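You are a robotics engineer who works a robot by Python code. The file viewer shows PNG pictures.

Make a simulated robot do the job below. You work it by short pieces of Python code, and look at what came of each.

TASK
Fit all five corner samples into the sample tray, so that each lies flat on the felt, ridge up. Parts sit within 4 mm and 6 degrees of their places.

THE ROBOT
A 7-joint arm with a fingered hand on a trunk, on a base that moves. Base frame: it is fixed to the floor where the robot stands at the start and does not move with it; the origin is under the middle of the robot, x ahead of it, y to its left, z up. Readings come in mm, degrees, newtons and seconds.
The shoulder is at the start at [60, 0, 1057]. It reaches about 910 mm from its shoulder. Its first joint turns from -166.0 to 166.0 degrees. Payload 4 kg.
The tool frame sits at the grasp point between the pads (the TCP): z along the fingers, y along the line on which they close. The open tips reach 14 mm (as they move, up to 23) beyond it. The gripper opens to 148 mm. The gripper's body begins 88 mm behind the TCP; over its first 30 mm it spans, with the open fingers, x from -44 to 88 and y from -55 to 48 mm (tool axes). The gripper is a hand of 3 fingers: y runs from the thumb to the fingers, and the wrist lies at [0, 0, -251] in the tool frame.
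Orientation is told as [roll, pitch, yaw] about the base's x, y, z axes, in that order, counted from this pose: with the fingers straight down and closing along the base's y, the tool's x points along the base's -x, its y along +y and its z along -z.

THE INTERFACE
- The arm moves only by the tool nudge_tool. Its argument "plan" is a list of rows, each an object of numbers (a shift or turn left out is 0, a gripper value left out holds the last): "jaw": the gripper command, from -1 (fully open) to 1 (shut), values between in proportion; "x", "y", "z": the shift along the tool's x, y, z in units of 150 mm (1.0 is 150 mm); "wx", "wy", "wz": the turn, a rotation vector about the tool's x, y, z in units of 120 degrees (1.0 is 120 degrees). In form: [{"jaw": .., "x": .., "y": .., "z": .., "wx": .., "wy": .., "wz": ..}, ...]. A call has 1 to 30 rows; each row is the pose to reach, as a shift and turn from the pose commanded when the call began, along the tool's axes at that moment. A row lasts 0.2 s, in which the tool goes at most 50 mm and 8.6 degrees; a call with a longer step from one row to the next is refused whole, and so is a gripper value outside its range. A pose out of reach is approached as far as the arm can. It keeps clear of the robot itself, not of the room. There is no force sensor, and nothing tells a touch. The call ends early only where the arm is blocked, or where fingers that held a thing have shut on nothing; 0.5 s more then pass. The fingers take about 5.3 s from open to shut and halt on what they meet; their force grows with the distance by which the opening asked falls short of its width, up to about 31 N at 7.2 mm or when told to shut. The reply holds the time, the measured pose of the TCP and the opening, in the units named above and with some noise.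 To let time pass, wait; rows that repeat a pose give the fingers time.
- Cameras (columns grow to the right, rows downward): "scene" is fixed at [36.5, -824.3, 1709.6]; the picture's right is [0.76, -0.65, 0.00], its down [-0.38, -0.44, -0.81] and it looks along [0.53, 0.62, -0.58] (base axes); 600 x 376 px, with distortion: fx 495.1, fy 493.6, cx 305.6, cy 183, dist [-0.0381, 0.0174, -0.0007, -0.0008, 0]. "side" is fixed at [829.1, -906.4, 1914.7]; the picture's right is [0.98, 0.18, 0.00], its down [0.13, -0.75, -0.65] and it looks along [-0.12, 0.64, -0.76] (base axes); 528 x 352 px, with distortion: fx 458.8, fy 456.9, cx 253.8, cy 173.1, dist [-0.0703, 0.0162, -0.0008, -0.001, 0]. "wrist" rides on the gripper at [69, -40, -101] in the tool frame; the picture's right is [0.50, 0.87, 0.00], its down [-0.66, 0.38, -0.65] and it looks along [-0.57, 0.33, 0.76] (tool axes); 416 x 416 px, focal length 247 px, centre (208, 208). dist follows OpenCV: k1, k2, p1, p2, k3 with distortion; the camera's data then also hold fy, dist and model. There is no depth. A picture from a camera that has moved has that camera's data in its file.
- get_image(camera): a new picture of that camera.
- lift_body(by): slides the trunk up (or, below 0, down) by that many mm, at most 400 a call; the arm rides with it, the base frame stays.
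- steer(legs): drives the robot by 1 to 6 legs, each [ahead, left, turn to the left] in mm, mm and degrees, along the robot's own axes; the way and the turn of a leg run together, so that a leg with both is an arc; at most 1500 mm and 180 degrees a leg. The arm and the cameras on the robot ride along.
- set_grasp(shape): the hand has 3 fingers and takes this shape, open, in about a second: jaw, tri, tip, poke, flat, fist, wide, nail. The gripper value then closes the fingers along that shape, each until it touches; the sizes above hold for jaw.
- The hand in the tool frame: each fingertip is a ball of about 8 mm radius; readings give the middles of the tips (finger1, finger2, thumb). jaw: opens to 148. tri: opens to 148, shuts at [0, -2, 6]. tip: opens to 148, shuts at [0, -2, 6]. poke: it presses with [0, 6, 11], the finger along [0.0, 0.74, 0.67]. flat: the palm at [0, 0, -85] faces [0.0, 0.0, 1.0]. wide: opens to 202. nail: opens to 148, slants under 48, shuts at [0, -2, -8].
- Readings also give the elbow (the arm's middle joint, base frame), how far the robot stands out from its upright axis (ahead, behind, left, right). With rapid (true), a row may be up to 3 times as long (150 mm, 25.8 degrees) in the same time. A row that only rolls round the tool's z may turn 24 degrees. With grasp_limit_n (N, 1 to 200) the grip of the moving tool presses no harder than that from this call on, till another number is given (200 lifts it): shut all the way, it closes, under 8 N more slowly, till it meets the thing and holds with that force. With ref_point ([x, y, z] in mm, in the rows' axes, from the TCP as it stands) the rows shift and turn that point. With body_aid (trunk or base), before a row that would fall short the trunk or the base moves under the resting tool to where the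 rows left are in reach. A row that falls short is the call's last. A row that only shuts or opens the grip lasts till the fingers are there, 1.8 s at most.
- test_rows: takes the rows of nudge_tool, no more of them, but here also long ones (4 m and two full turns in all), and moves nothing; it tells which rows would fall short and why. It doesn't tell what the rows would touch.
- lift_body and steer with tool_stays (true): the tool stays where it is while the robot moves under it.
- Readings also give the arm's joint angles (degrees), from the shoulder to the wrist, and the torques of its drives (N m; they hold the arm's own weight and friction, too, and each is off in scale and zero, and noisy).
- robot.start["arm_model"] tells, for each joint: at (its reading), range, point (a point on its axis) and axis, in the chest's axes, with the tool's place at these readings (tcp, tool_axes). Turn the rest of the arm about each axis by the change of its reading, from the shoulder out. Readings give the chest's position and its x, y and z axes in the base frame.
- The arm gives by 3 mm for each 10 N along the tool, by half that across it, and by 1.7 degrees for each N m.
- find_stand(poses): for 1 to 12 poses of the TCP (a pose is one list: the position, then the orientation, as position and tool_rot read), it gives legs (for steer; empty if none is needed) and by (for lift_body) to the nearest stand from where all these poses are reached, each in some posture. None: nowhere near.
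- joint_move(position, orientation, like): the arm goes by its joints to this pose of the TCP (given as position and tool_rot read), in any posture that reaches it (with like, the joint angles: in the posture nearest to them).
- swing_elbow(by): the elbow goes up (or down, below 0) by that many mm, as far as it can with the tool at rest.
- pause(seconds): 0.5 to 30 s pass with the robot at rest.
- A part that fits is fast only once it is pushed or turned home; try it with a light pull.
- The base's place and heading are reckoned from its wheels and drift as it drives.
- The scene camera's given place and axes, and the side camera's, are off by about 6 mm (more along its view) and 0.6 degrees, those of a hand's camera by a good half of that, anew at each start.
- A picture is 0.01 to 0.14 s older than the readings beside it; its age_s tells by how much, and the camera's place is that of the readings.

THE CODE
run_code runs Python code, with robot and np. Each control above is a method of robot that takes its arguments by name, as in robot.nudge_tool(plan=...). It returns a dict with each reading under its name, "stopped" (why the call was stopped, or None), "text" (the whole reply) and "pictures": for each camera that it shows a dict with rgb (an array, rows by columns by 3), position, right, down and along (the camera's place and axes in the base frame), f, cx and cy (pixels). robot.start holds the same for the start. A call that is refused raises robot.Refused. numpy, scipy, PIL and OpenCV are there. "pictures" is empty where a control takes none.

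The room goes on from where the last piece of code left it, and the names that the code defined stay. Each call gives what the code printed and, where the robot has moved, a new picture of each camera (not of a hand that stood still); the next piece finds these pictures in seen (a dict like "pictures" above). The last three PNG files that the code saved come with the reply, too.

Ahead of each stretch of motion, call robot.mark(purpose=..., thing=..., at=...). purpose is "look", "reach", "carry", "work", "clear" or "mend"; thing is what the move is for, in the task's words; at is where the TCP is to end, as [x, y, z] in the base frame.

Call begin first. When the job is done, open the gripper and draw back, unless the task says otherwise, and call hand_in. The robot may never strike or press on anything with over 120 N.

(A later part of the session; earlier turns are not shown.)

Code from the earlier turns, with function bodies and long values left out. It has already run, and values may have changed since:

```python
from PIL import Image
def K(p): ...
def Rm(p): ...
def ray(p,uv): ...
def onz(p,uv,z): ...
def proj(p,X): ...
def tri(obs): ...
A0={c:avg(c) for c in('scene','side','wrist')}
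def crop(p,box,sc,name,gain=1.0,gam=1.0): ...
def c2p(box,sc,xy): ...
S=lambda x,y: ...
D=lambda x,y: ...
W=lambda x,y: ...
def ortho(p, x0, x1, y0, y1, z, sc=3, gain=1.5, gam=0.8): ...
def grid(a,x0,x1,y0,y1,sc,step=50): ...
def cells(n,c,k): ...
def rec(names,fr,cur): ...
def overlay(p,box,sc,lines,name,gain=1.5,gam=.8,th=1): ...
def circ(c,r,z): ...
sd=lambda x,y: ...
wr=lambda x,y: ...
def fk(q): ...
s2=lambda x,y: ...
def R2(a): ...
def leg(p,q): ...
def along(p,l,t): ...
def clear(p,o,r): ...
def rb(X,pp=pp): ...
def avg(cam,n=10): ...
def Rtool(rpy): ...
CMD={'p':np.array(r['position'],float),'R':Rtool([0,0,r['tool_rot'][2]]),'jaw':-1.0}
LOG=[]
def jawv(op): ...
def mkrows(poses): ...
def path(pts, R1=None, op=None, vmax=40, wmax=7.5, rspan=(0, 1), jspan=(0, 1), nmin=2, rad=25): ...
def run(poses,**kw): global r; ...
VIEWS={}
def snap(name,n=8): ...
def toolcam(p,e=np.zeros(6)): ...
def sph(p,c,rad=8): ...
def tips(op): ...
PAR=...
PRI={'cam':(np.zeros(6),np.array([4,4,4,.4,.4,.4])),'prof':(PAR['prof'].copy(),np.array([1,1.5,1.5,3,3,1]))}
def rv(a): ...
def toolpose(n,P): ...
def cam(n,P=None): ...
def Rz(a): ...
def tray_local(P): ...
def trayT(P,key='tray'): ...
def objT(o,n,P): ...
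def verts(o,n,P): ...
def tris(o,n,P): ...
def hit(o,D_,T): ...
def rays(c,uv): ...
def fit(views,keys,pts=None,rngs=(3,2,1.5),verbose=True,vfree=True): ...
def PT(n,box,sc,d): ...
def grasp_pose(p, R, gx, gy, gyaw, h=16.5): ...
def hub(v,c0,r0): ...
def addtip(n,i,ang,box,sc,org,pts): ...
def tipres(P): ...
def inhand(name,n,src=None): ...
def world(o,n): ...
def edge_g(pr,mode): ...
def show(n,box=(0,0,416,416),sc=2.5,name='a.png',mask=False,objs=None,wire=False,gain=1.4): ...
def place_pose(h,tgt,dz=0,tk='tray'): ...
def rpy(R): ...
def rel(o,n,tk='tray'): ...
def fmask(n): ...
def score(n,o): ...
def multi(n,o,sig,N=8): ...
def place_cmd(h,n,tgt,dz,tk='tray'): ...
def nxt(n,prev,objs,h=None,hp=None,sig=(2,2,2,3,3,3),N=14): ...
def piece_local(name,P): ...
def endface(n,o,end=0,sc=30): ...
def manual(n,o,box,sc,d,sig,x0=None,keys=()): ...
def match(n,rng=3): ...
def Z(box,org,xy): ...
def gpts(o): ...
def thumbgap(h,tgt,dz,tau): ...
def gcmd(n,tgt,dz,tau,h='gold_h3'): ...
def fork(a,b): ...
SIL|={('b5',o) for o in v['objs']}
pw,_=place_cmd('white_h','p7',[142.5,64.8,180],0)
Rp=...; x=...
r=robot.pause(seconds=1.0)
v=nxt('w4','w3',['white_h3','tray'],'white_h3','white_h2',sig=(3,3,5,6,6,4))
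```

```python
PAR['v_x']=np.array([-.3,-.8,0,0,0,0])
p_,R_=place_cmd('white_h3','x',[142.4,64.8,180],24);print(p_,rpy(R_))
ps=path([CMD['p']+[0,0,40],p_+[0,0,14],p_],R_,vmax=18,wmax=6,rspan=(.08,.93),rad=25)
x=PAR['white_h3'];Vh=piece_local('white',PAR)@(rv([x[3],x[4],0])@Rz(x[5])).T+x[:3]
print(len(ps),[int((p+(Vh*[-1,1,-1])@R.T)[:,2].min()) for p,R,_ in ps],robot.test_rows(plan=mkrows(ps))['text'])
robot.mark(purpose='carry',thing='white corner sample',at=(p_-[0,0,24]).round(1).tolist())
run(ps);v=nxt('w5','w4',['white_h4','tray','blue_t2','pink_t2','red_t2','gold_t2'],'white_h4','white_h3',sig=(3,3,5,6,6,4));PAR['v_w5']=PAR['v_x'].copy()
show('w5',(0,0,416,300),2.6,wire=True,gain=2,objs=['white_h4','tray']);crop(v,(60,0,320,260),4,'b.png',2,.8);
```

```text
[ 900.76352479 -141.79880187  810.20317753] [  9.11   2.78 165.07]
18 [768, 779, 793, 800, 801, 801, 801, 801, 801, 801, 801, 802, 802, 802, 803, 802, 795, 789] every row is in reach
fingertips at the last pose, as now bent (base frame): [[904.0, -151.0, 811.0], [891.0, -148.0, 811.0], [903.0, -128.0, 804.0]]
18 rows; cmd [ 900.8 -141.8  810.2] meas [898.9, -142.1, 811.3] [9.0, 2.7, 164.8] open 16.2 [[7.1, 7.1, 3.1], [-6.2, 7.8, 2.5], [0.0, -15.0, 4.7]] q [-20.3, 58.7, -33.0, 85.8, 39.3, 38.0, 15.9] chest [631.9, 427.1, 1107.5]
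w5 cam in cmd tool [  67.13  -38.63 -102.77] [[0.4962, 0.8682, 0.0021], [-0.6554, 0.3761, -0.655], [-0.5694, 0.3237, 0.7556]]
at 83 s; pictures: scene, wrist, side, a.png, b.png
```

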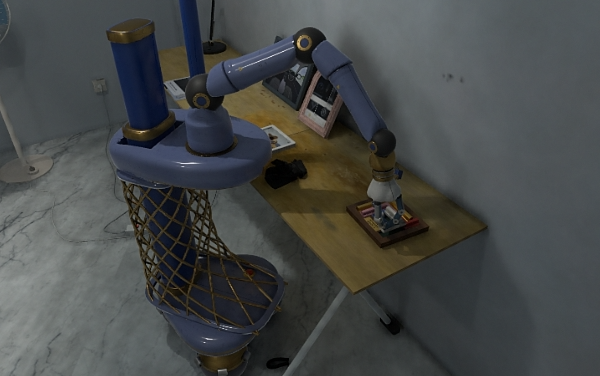

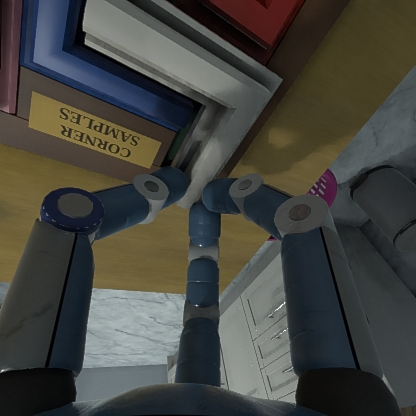

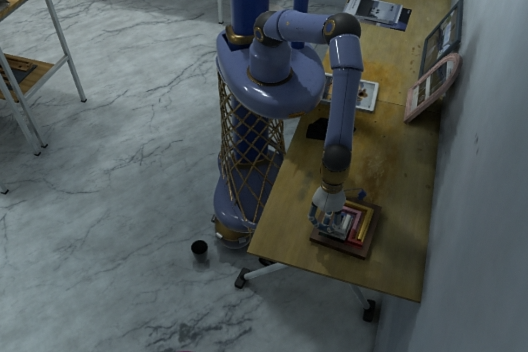

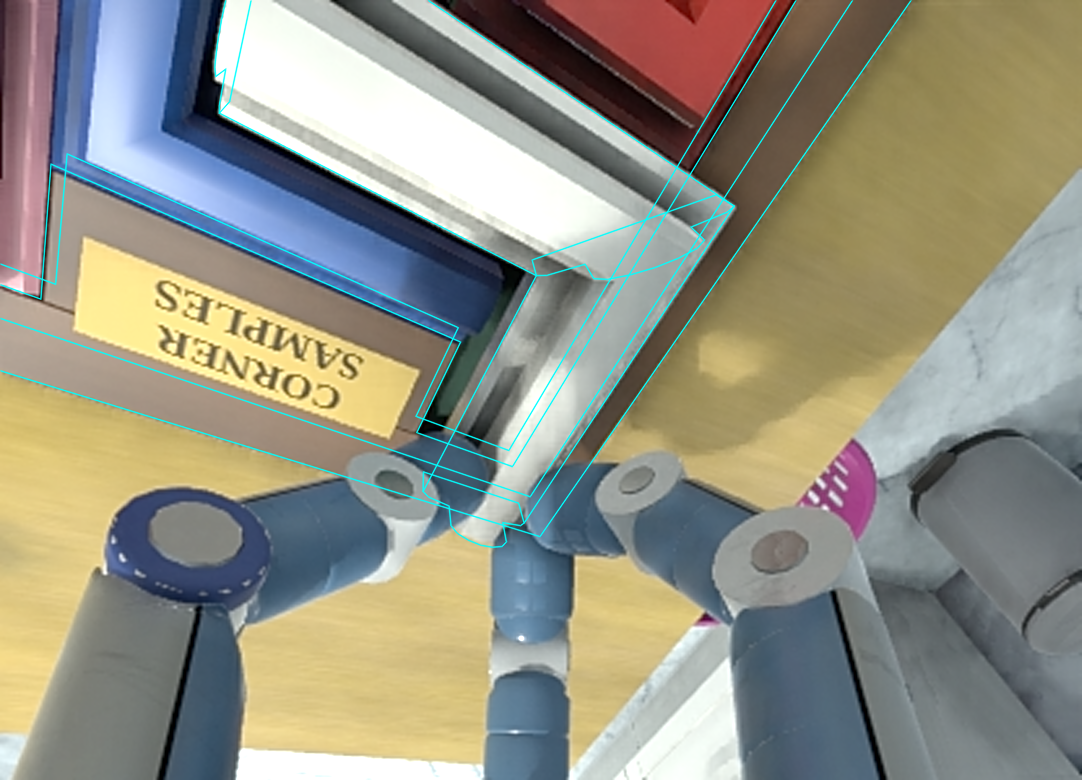

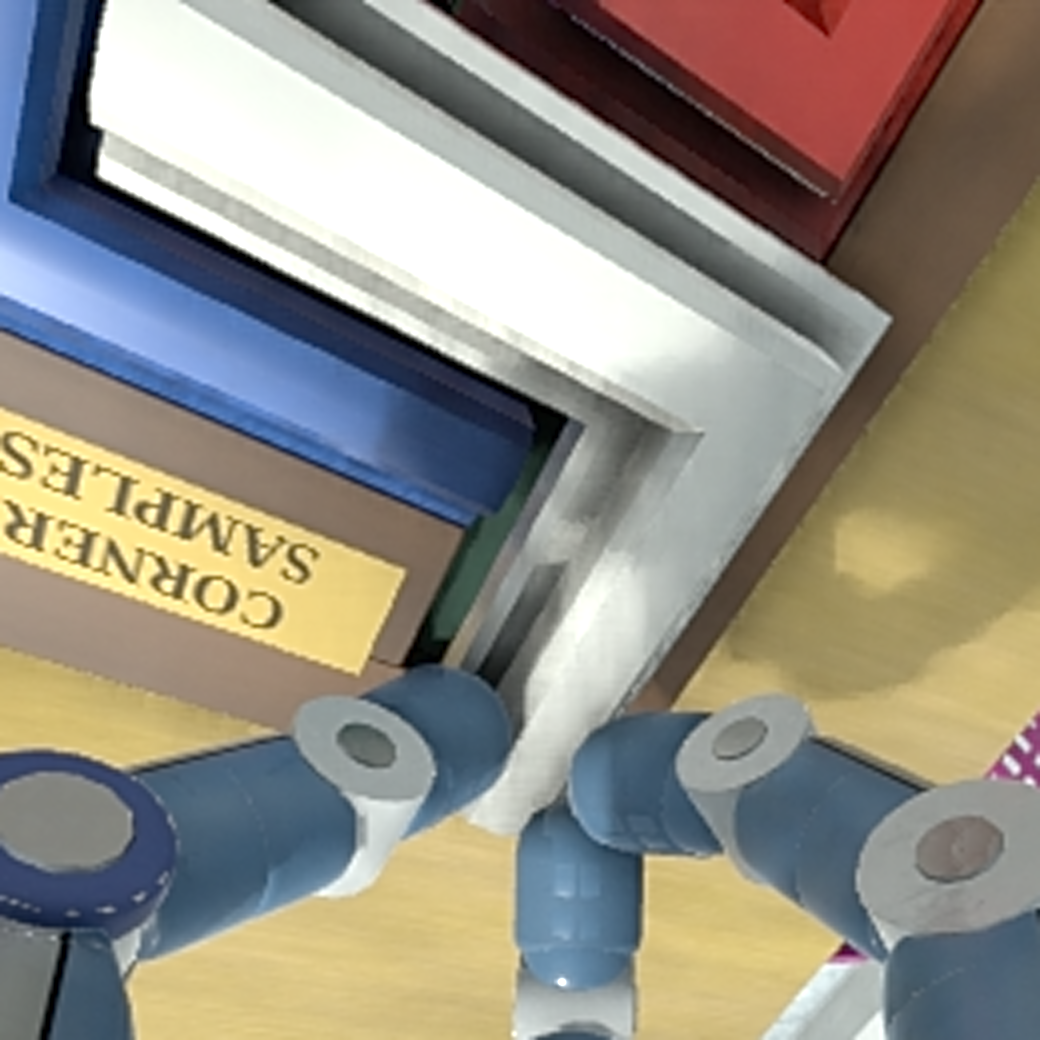

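```python
manual('w5','white_h4',(60,0),4,[(28,(892,320)),(16,(583,426)),(1,(96,177)),(4,(90,122)),(37,(492,831))],[3,3,3,5,5,3])
SIL|={('w5',o) for o in('blue_t3','pink_t3','red_t3')}
for k in('pink_t','red_t','blue_t'): fork(k+'2',k+'3')
v['objs']=['white_h4','tray','blue_t3','pink_t3','red_t3']
fit(['w5'],[],rngs=(3,2),verbose=False)
fit(['w5'],['white_h4','blue_t3','pink_t3','red_t3'],rngs=(1.5,1,1));print(rel('white_h4','w5'))
x=PAR['white_h4'];Rp=rv([x[3],x[4],0])@Rz(x[5])
for t in r['fingertips']: print((Rp.T@(np.array(t)*[-1,1,-1]-x[:3])).round(1))
show('w5',(0,0,360,240),3.1,gain=2);
```

```text
white_h4 [-52.19  -6.85 -21.5   -8.73  -0.5  -89.08] res [-0.6  0.9 -0.  -0.5  0.4 -1.2 -0.6  0.7  1.3  0.3 -0.   0.   0.2  0.1
  0.5 -0.1]
white_h4 [-52.5, -6.8, -21.33, -9.23, -1.12, -88.82] +-[0.05, 0.04, 0.11, 0.25, 0.19, 0.1]
blue_t3 [64.73, 37.93, 0.03] +-[0.16, 0.18, 0.16]
pink_t3 [39.26, 90.58, -89.67] +-[0.62, 0.23, 0.52]
red_t3 [142.53, 90.57, 89.99] +-[0.12, 0.7, 0.44]
v_w5 [-0.04, -0.97, -0.29, -0.05, 0.08, -0.04] 
{'w5:white_h4': (154, 0.11), 'w5:tray': (58, 0.12), 'w5:blue_t3': (54, 0.04), 'w5:pink_t3': (5, 0.03), 'w5:red_t3': (16, 0.09)}
(array([142.58,  65.41,  24.36]), array([-1.6000e+00, -2.0000e-02, -1.7985e+02]))
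[-9.9 46.  19.3]
[-10.3  59.3  19.8]
[11.8 52.6 14.1]
at 83 s; pictures: a.png
```

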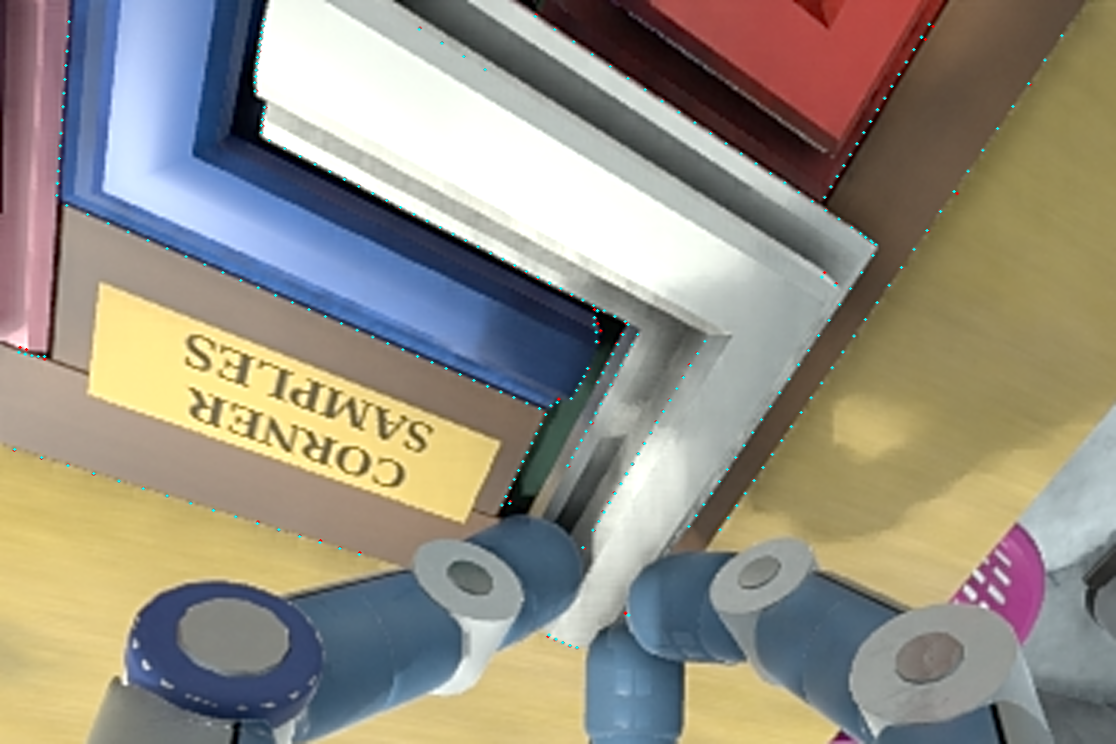

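```python
p_,R_=place_cmd('white_h4','w5',[142.45,64.85,180],10.5)
robot.mark(purpose='carry',thing='white corner sample',at=(p_-[0,0,10.5]).round(1).tolist())
run(path([p_],R_,vmax=7,wmax=3))
v=nxt('w6','w5',['white_h5','tray','blue_t3','pink_t3','red_t3'],'white_h5','white_h4',sig=(2,2,3,4,4,3));SIL|={('w6',o) for o in('blue_t3','pink_t3','red_t3')}
fit(['w6'],['white_h5'],rngs=(2,1.5,1));print(rel('white_h5','w6'),score('w6','white_h5'))
show('w6',(0,0,360,240),3.1,gain=2);
```

```text
4 rows; cmd [ 900.8 -141.5  797.8] meas [899.2, -141.4, 799.4] [9.0, 1.3, 164.9] open 16.3 [[7.1, 7.1, 3.1], [-6.2, 7.8, 2.5], [0.0, -15.0, 4.7]] q [-20.7, 60.9, -33.3, 84.2, 38.8, 38.4, 17.3] chest [631.9, 427.1, 1107.5]
w6 cam in cmd tool [  67.6   -39.11 -102.23] [[0.4988, 0.8667, 0.0016], [-0.6577, 0.3797, -0.6505], [-0.5644, 0.3234, 0.7595]]
white_h5 [-52.41, -6.74, -21.39, -8.91, -1.29, -88.82] +-[0.04, 0.04, 0.1, 0.23, 0.17, 0.09]
v_w6 [0.63, -0.79, -0.14, -0.04, 0.02, 0.05] 
{'w6:white_h5': (154, 0.08), 'w6:tray': (45, 0.09), 'w6:blue_t3': (60, 0.08), 'w6:pink_t3': (1, 0.79), 'w6:red_t3': (18, 0.07)}
(array([142.09,  65.38,  10.64]), array([ 1.1000e-01,  3.0000e-01, -1.7992e+02])) 127.72289297273797
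at 85 s; pictures: scene, wrist, side, a.png
```

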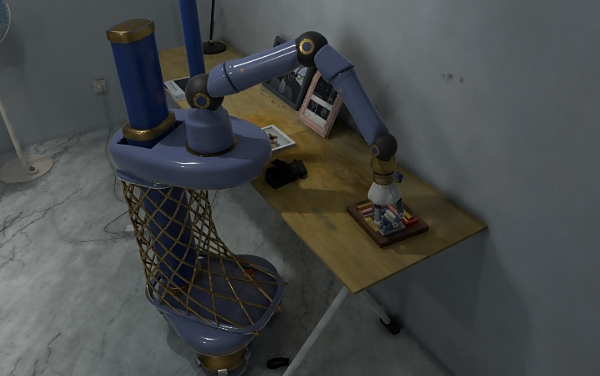

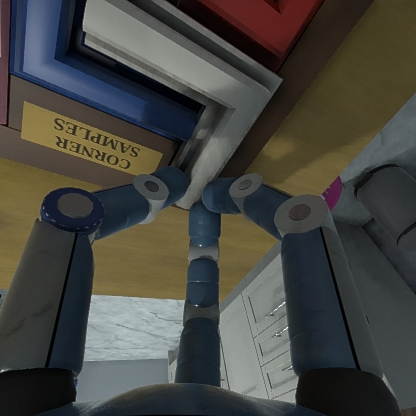

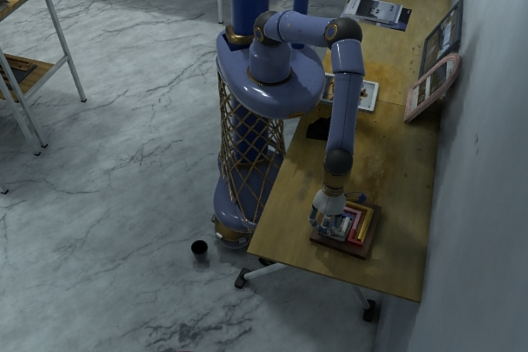

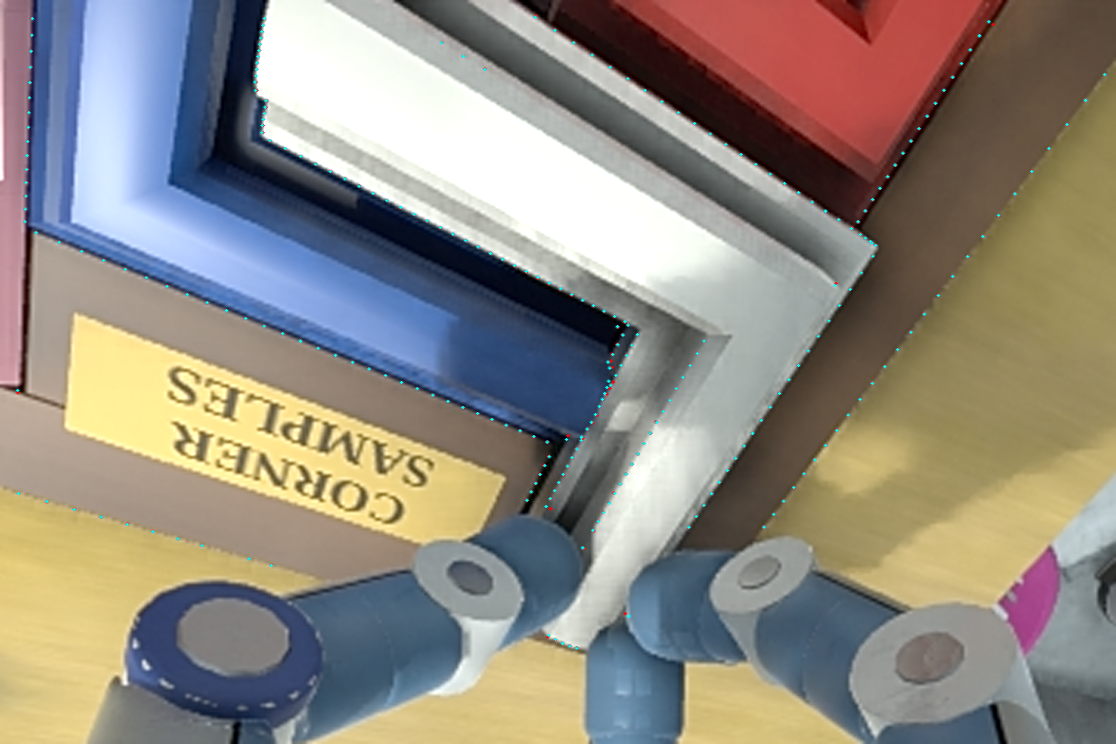

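```python
p_,R_=place_cmd('white_h5','w6',[142.45,64.85,180],0.4)
robot.mark(purpose='carry',thing='white corner sample',at=p_.round(1).tolist())
run(path([p_+[0,0,9],p_],R_,vmax=2.5,wmax=3,rspan=(0,.2),rad=.5))
v=nxt('w7','w6',['white_h6','tray','blue_t3','pink_t3','red_t3'],'white_h6','white_h5',sig=(2,2,3,4,4,3));SIL|={('w7',o) for o in('blue_t3','pink_t3','red_t3')}
fit(['w7'],['white_h6'],rngs=(2,1.5,1));print(rel('white_h6','w7'),score('w7','white_h6'),r['joint torques'])
show('w7',(0,0,360,240),3.1,gain=2,wire=True,objs=['white_h6','tray']);
```

```text
7 rows; cmd [ 900.2 -141.8  787.5] meas [898.4, -142.5, 790.1] [9.0, 1.4, 164.9] open 16.3 [[7.1, 7.1, 3.1], [-6.2, 7.8, 2.5], [0.0, -15.0, 4.7]] q [-20.2, 61.9, -32.6, 83.9, 39.1, 37.5, 17.0] chest [631.9, 427.0, 1107.5]
w7 cam in cmd tool [  66.74  -38.87 -102.96] [[0.4996, 0.8663, -0.0051], [-0.6571, 0.3751, -0.6539], [-0.5645, 0.33, 0.7566]]
white_h6 [-52.34, -6.73, -21.52, -8.76, -1.4, -88.8] +-[0.08, 0.04, 0.12, 0.25, 0.21, 0.1]
v_w7 [1.16, -0.82, 1.26, -0.05, -0.04, 0.07] 
{'w7:white_h6': (125, 0.07), 'w7:tray': (34, 0.16), 'w7:blue_t3': (45, 0.07), 'w7:pink_t3': (2, 1.12), 'w7:red_t3': (28, 0.07)}
(array([142.37,  65.33,   1.73]), array([ 6.0000e-02,  1.4000e-01, -1.7998e+02])) 106.18765832568232 [-0.26, -18.51, -3.78, -3.25, 0.09, -0.29, 0.02]
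at 86 s; pictures: scene, wrist, side, a.png
```

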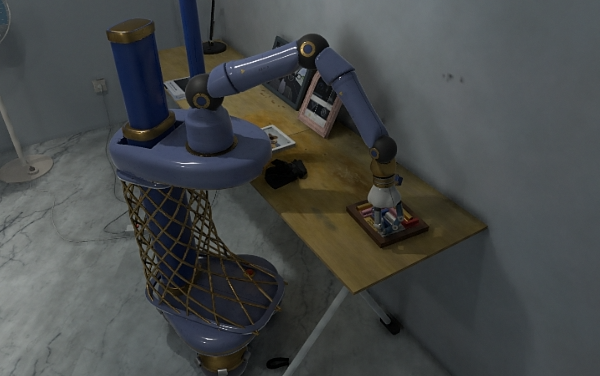

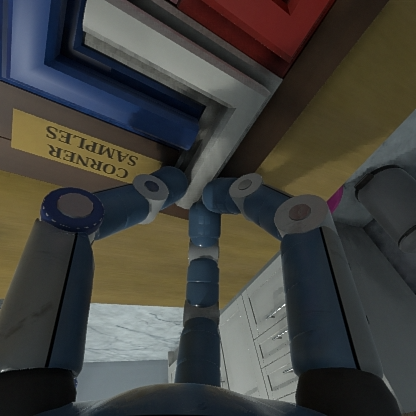

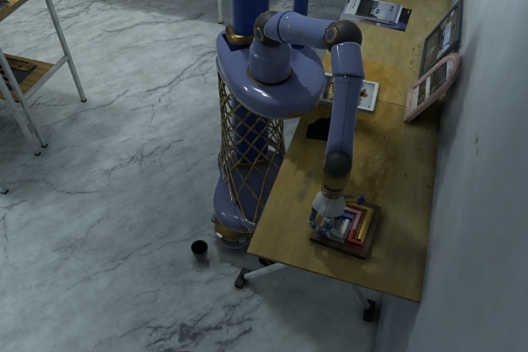

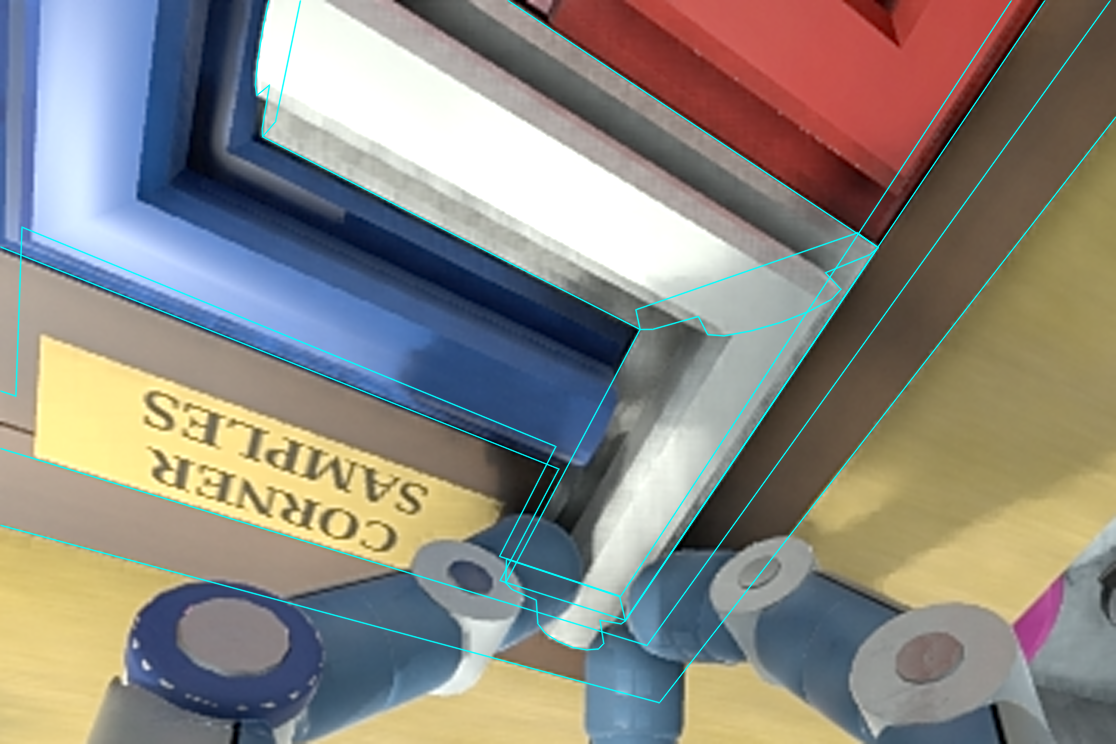

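```python
p_,R_=CMD['p'],CMD['R']
robot.mark(purpose='clear',thing='white corner sample',at=(p_+[0,0,70]).round(1).tolist())
ps=[(p_,R_,jawv(25)),(p_+[0,0,1.5],R_,jawv(29)),(p_+[0,0,6],R_,jawv(33)),(p_+[0,0,16],R_,jawv(37))]
sv=dict(CMD);CMD['p'],CMD['R'],CMD['jaw']=ps[-1];ps+=path([p_+[0,0,75]],Rtool([0,0,165]),op=70,vmax=14,wmax=3);CMD.update(sv)
run(ps)
v=nxt('f1','w5',['tray','white_t4','blue_t4','pink_t4','red_t4','gold_t4'])
for k in('pink_t','red_t','blue_t','gold_t'): fork(k+'2',k+'4')
PAR['white_t4']=np.array([142.4,65,180]);PRI['white_t4']=(PAR['white_t4'].copy(),np.ones(3))
fit(['f1'],v['objs'][1:],rngs=(2,1.5,1))
show('f1',(0,0,330,230),3.3,gain=2,wire=True);crop(v,(0,0,330,230),3.3,'b.png',1.8,.8)
sc_=avg('scene');sd_=avg('side');Image.fromarray(np.vstack([crop(sc_,(340,180,435,250),8,None,1.8,.8),crop(sd_,(300,185,395,262),8,None,1.8,.8)])).save('c.png')
```

```text
11 rows; cmd [ 900.2 -141.8  862.5] meas [899.1, -141.7, 863.7] [0.2, 0.1, 164.7] open 70.1 [[37.1, 21.8, 5.8], [-36.8, 20.8, 6.3], [0.6, -43.3, 6.4]] q [-17.5, 57.9, -35.6, 75.2, 35.5, 57.8, 19.0] chest [632.0, 427.1, 1106.6]
f1 cam in cmd tool [  67.63  -40.15 -103.02] [[0.4958, 0.8685, -0.003], [-0.6583, 0.3735, -0.6536], [-0.5665, 0.326, 0.7569]]
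white_t4 [143.11, 65.12, 180.2] +-[0.13, 0.17, 0.12]
blue_t4 [64.71, 38.23, 0.43] +-[0.17, 0.18, 0.2]
pink_t4 [39.29, 91.53, -89.84] +-[0.35, 0.16, 0.26]
red_t4 [142.56, 90.37, 90.11] +-[0.14, 0.18, 0.22]
gold_t4 [13.79, 116.79, -89.92] +-[0.62, 0.2, 0.35]
v_f1 [0.62, -0.28, -0.47, -0.13, 0.03, -0.17] 
{'f1:tray': (81, 0.14), 'f1:white_t4': (118, 0.06), 'f1:blue_t4': (86, 0.29), 'f1:pink_t4': (54, 0.15), 'f1:red_t4': (44, 0.05), 'f1:gold_t4': (14, 0.09)}
at 90 s; pictures: scene, wrist, side, a.png, b.png, c.png
```

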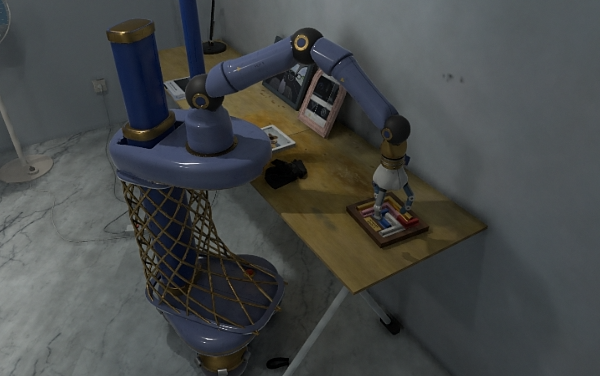

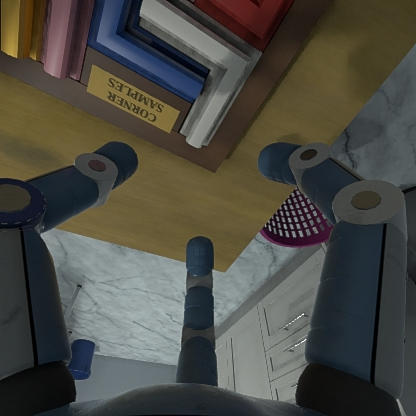

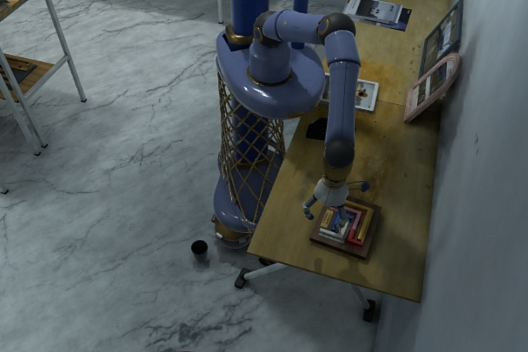

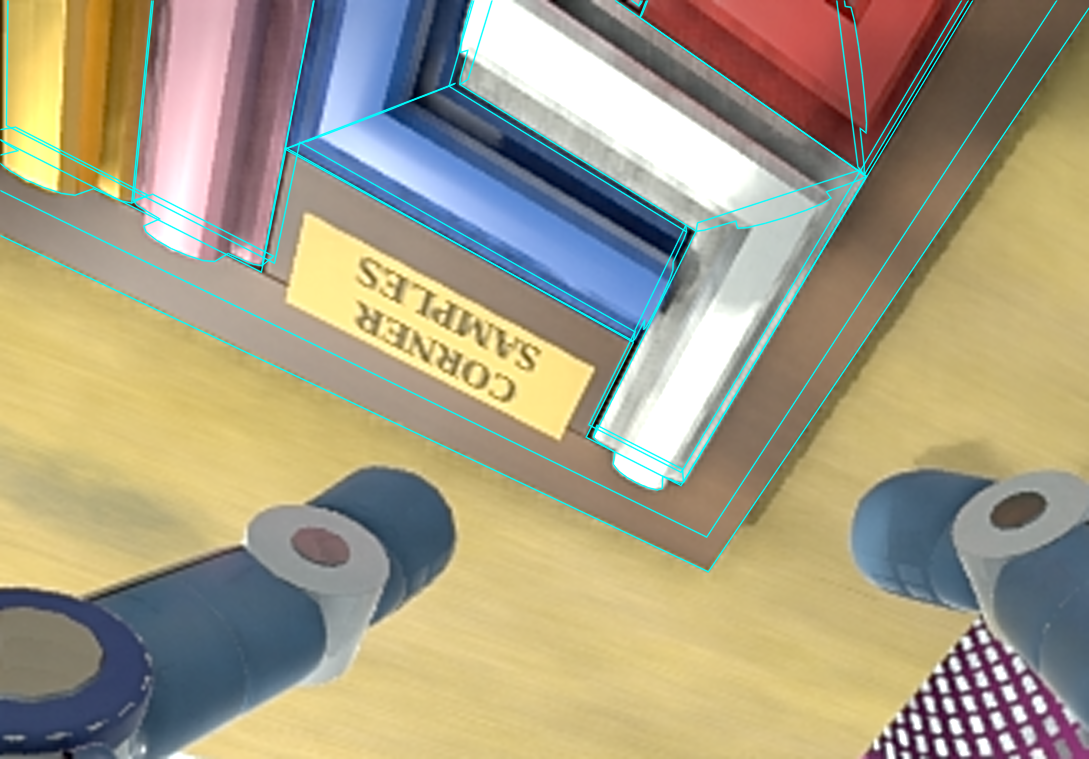

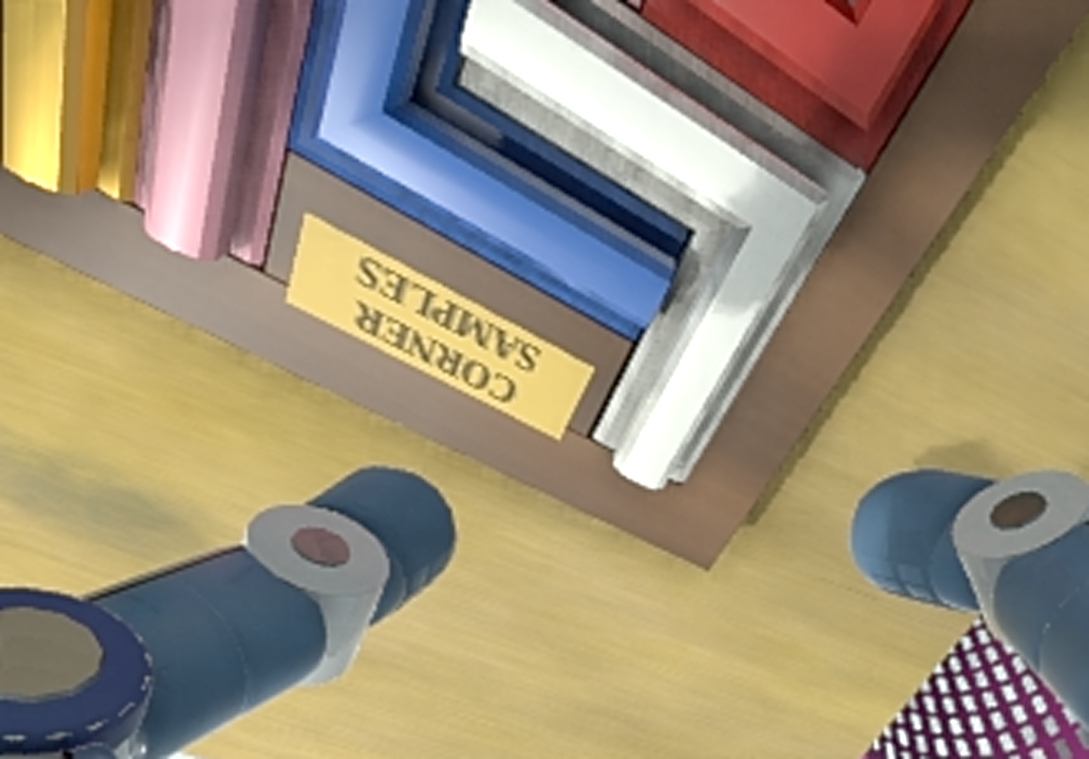

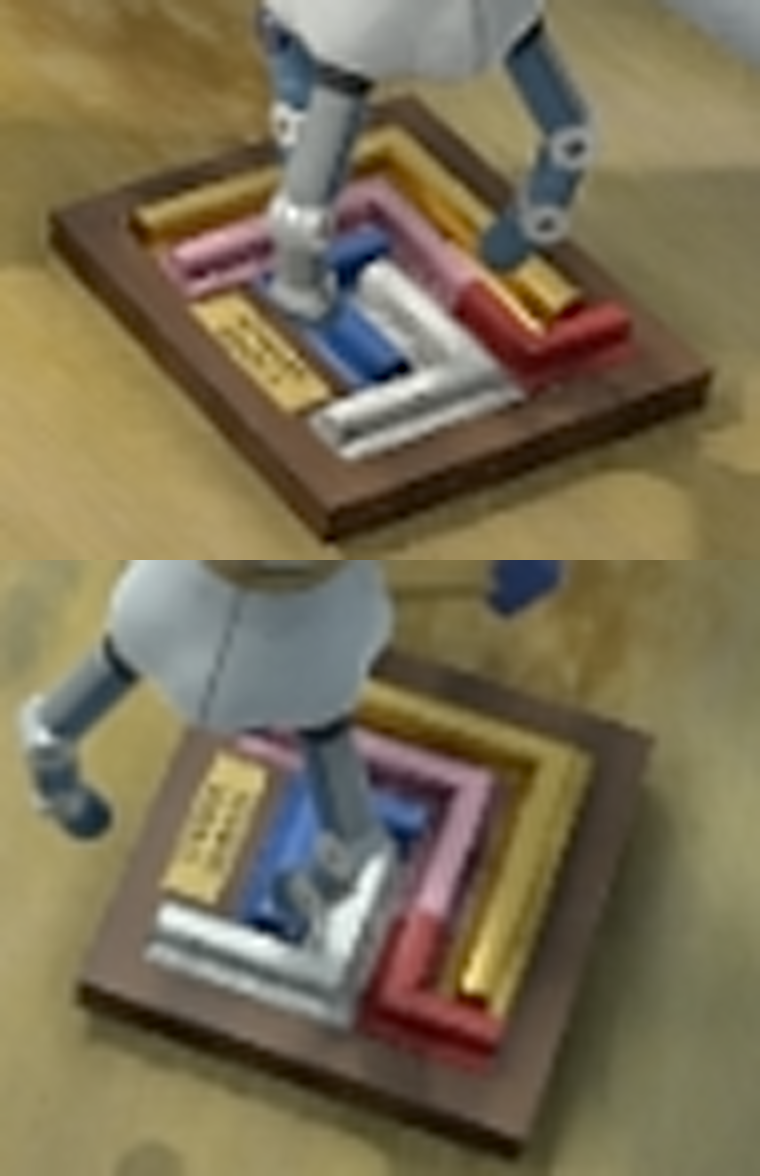

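```python
inhand('white_hf','f1','white_t4');v['objs']=['tray','white_hf','blue_t4','pink_t4','red_t4','gold_t4']
fit(['f1'],['white_hf'],rngs=(1.5,1),vfree=False);print('white in tray',rel('white_hf','f1'))
w_,a_=rel('white_hf','f1')
if abs(w_[2])<1.5 and np.abs(a_[:2]).max()<2:
    robot.mark(purpose='clear',thing='sample tray',at=[790,-80,980])
    run(path([[790,-80,980]],op=148,vmax=16))
    F={c:avg(c) for c in('scene','side')}
    Image.fromarray(np.vstack([crop(F['scene'],(340,180,435,250),8,None,1.8,.8),crop(F['side'],(300,185,395,262),8,None,1.8,.8)])).save('a.png')
    Image.fromarray(np.hstack([crop(x,(170,0,470,330),2,None,1.6,.8) for x in(A0['side'],F['side'])])).save('b.png')
```

```text
white_hf [-53.32, -2.44, -96.15, 0.22, 0.15, -88.59] +-[0.11, 0.08, 0.36, 0.53, 0.54, 0.12]
{'f1:tray': (82, 0.14), 'f1:white_hf': (118, 0.05), 'f1:blue_t4': (86, 0.29), 'f1:pink_t4': (54, 0.14), 'f1:red_t4': (44, 0.05), 'f1:gold_t4': (14, 0.08)}
white in tray (array([ 1.4316e+02,  6.5130e+01, -7.0000e-02]), array([-1.5000e-01,  3.6000e-01, -1.7974e+02]))
13 rows; cmd [790. -80. 980.] meas [788.3, -80.9, 982.0] [0.2, 0.1, 164.8] open 145.5 [[71.2, 41.2, 5.9], [-70.7, 40.6, 6.1], [0.2, -82.8, 5.5]] q [-20.4, 34.0, -44.1, 98.3, 27.2, 58.7, 9.8] chest [631.7, 427.0, 1106.9]
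at 93 s; pictures: scene, wrist, side, a.png, b.png
```

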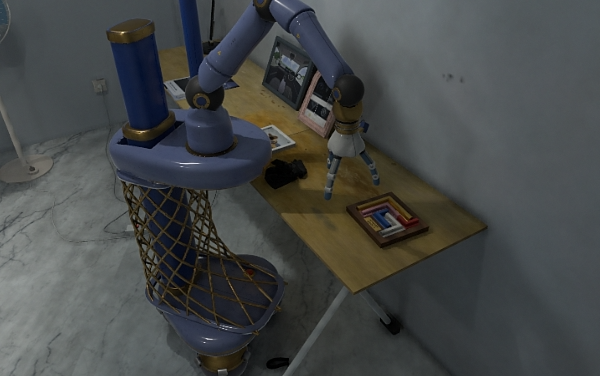

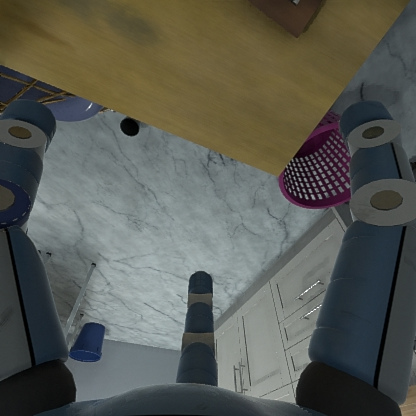

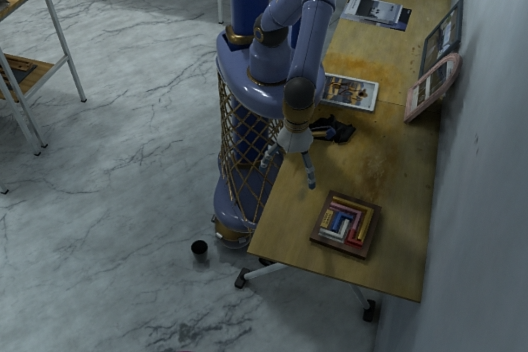

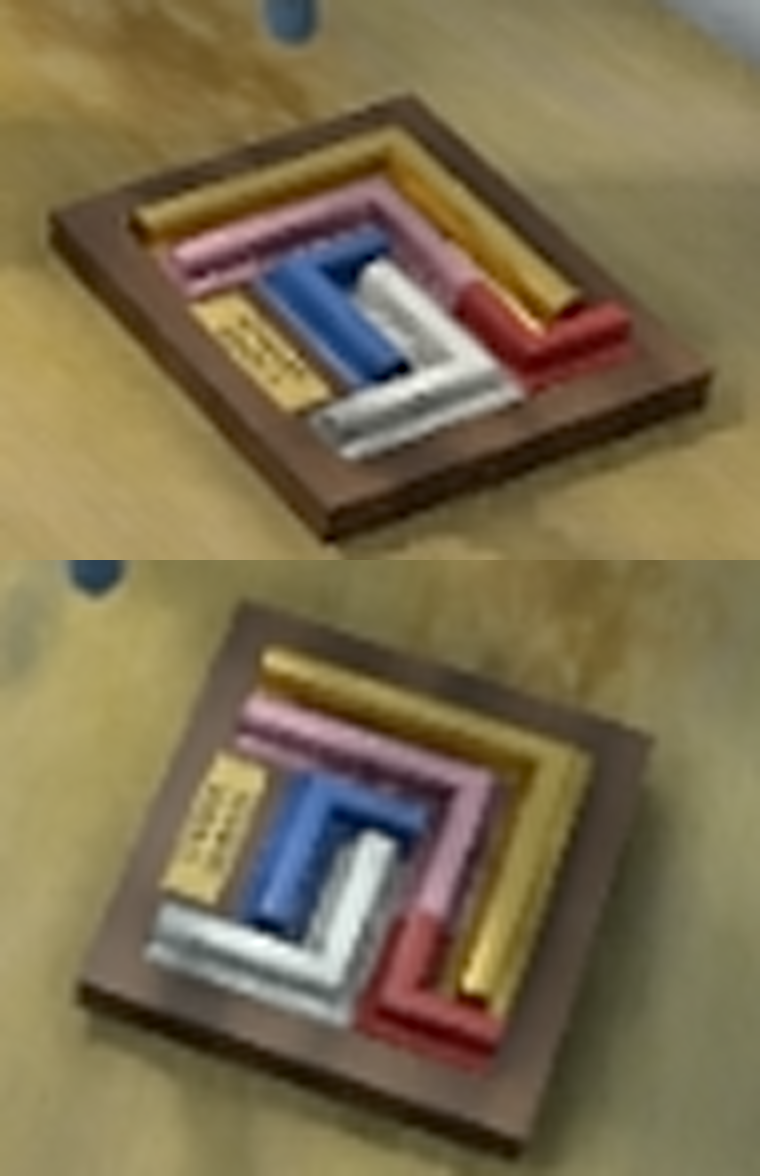

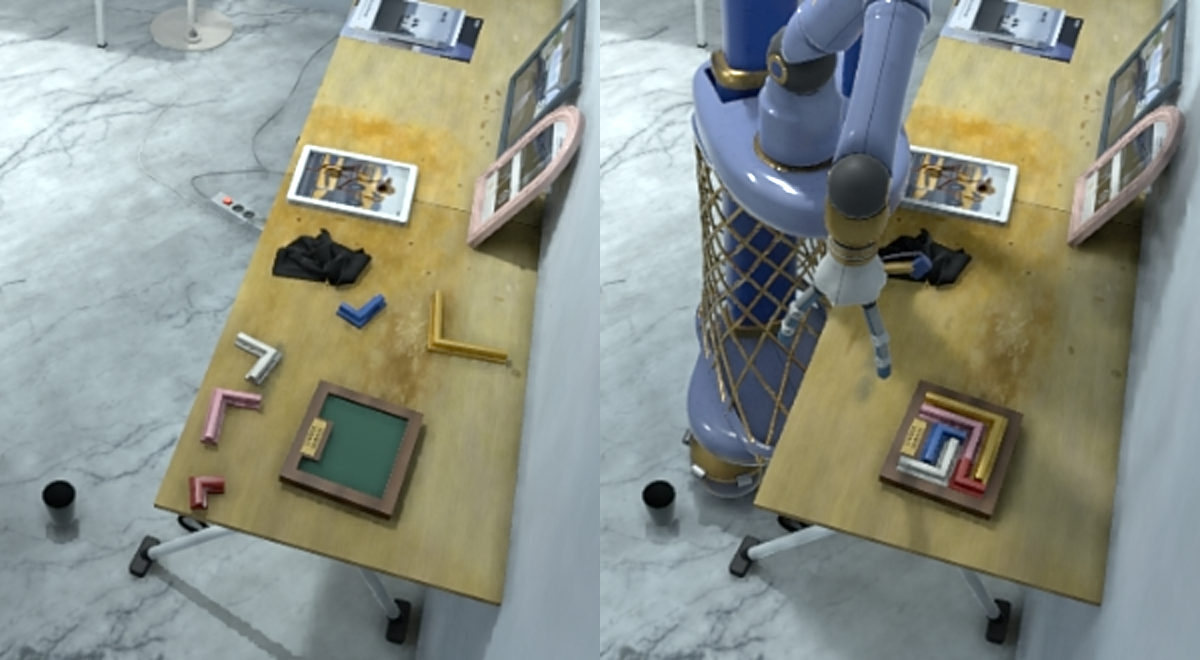

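Request:
hand_in()

```text
Handed in.
```

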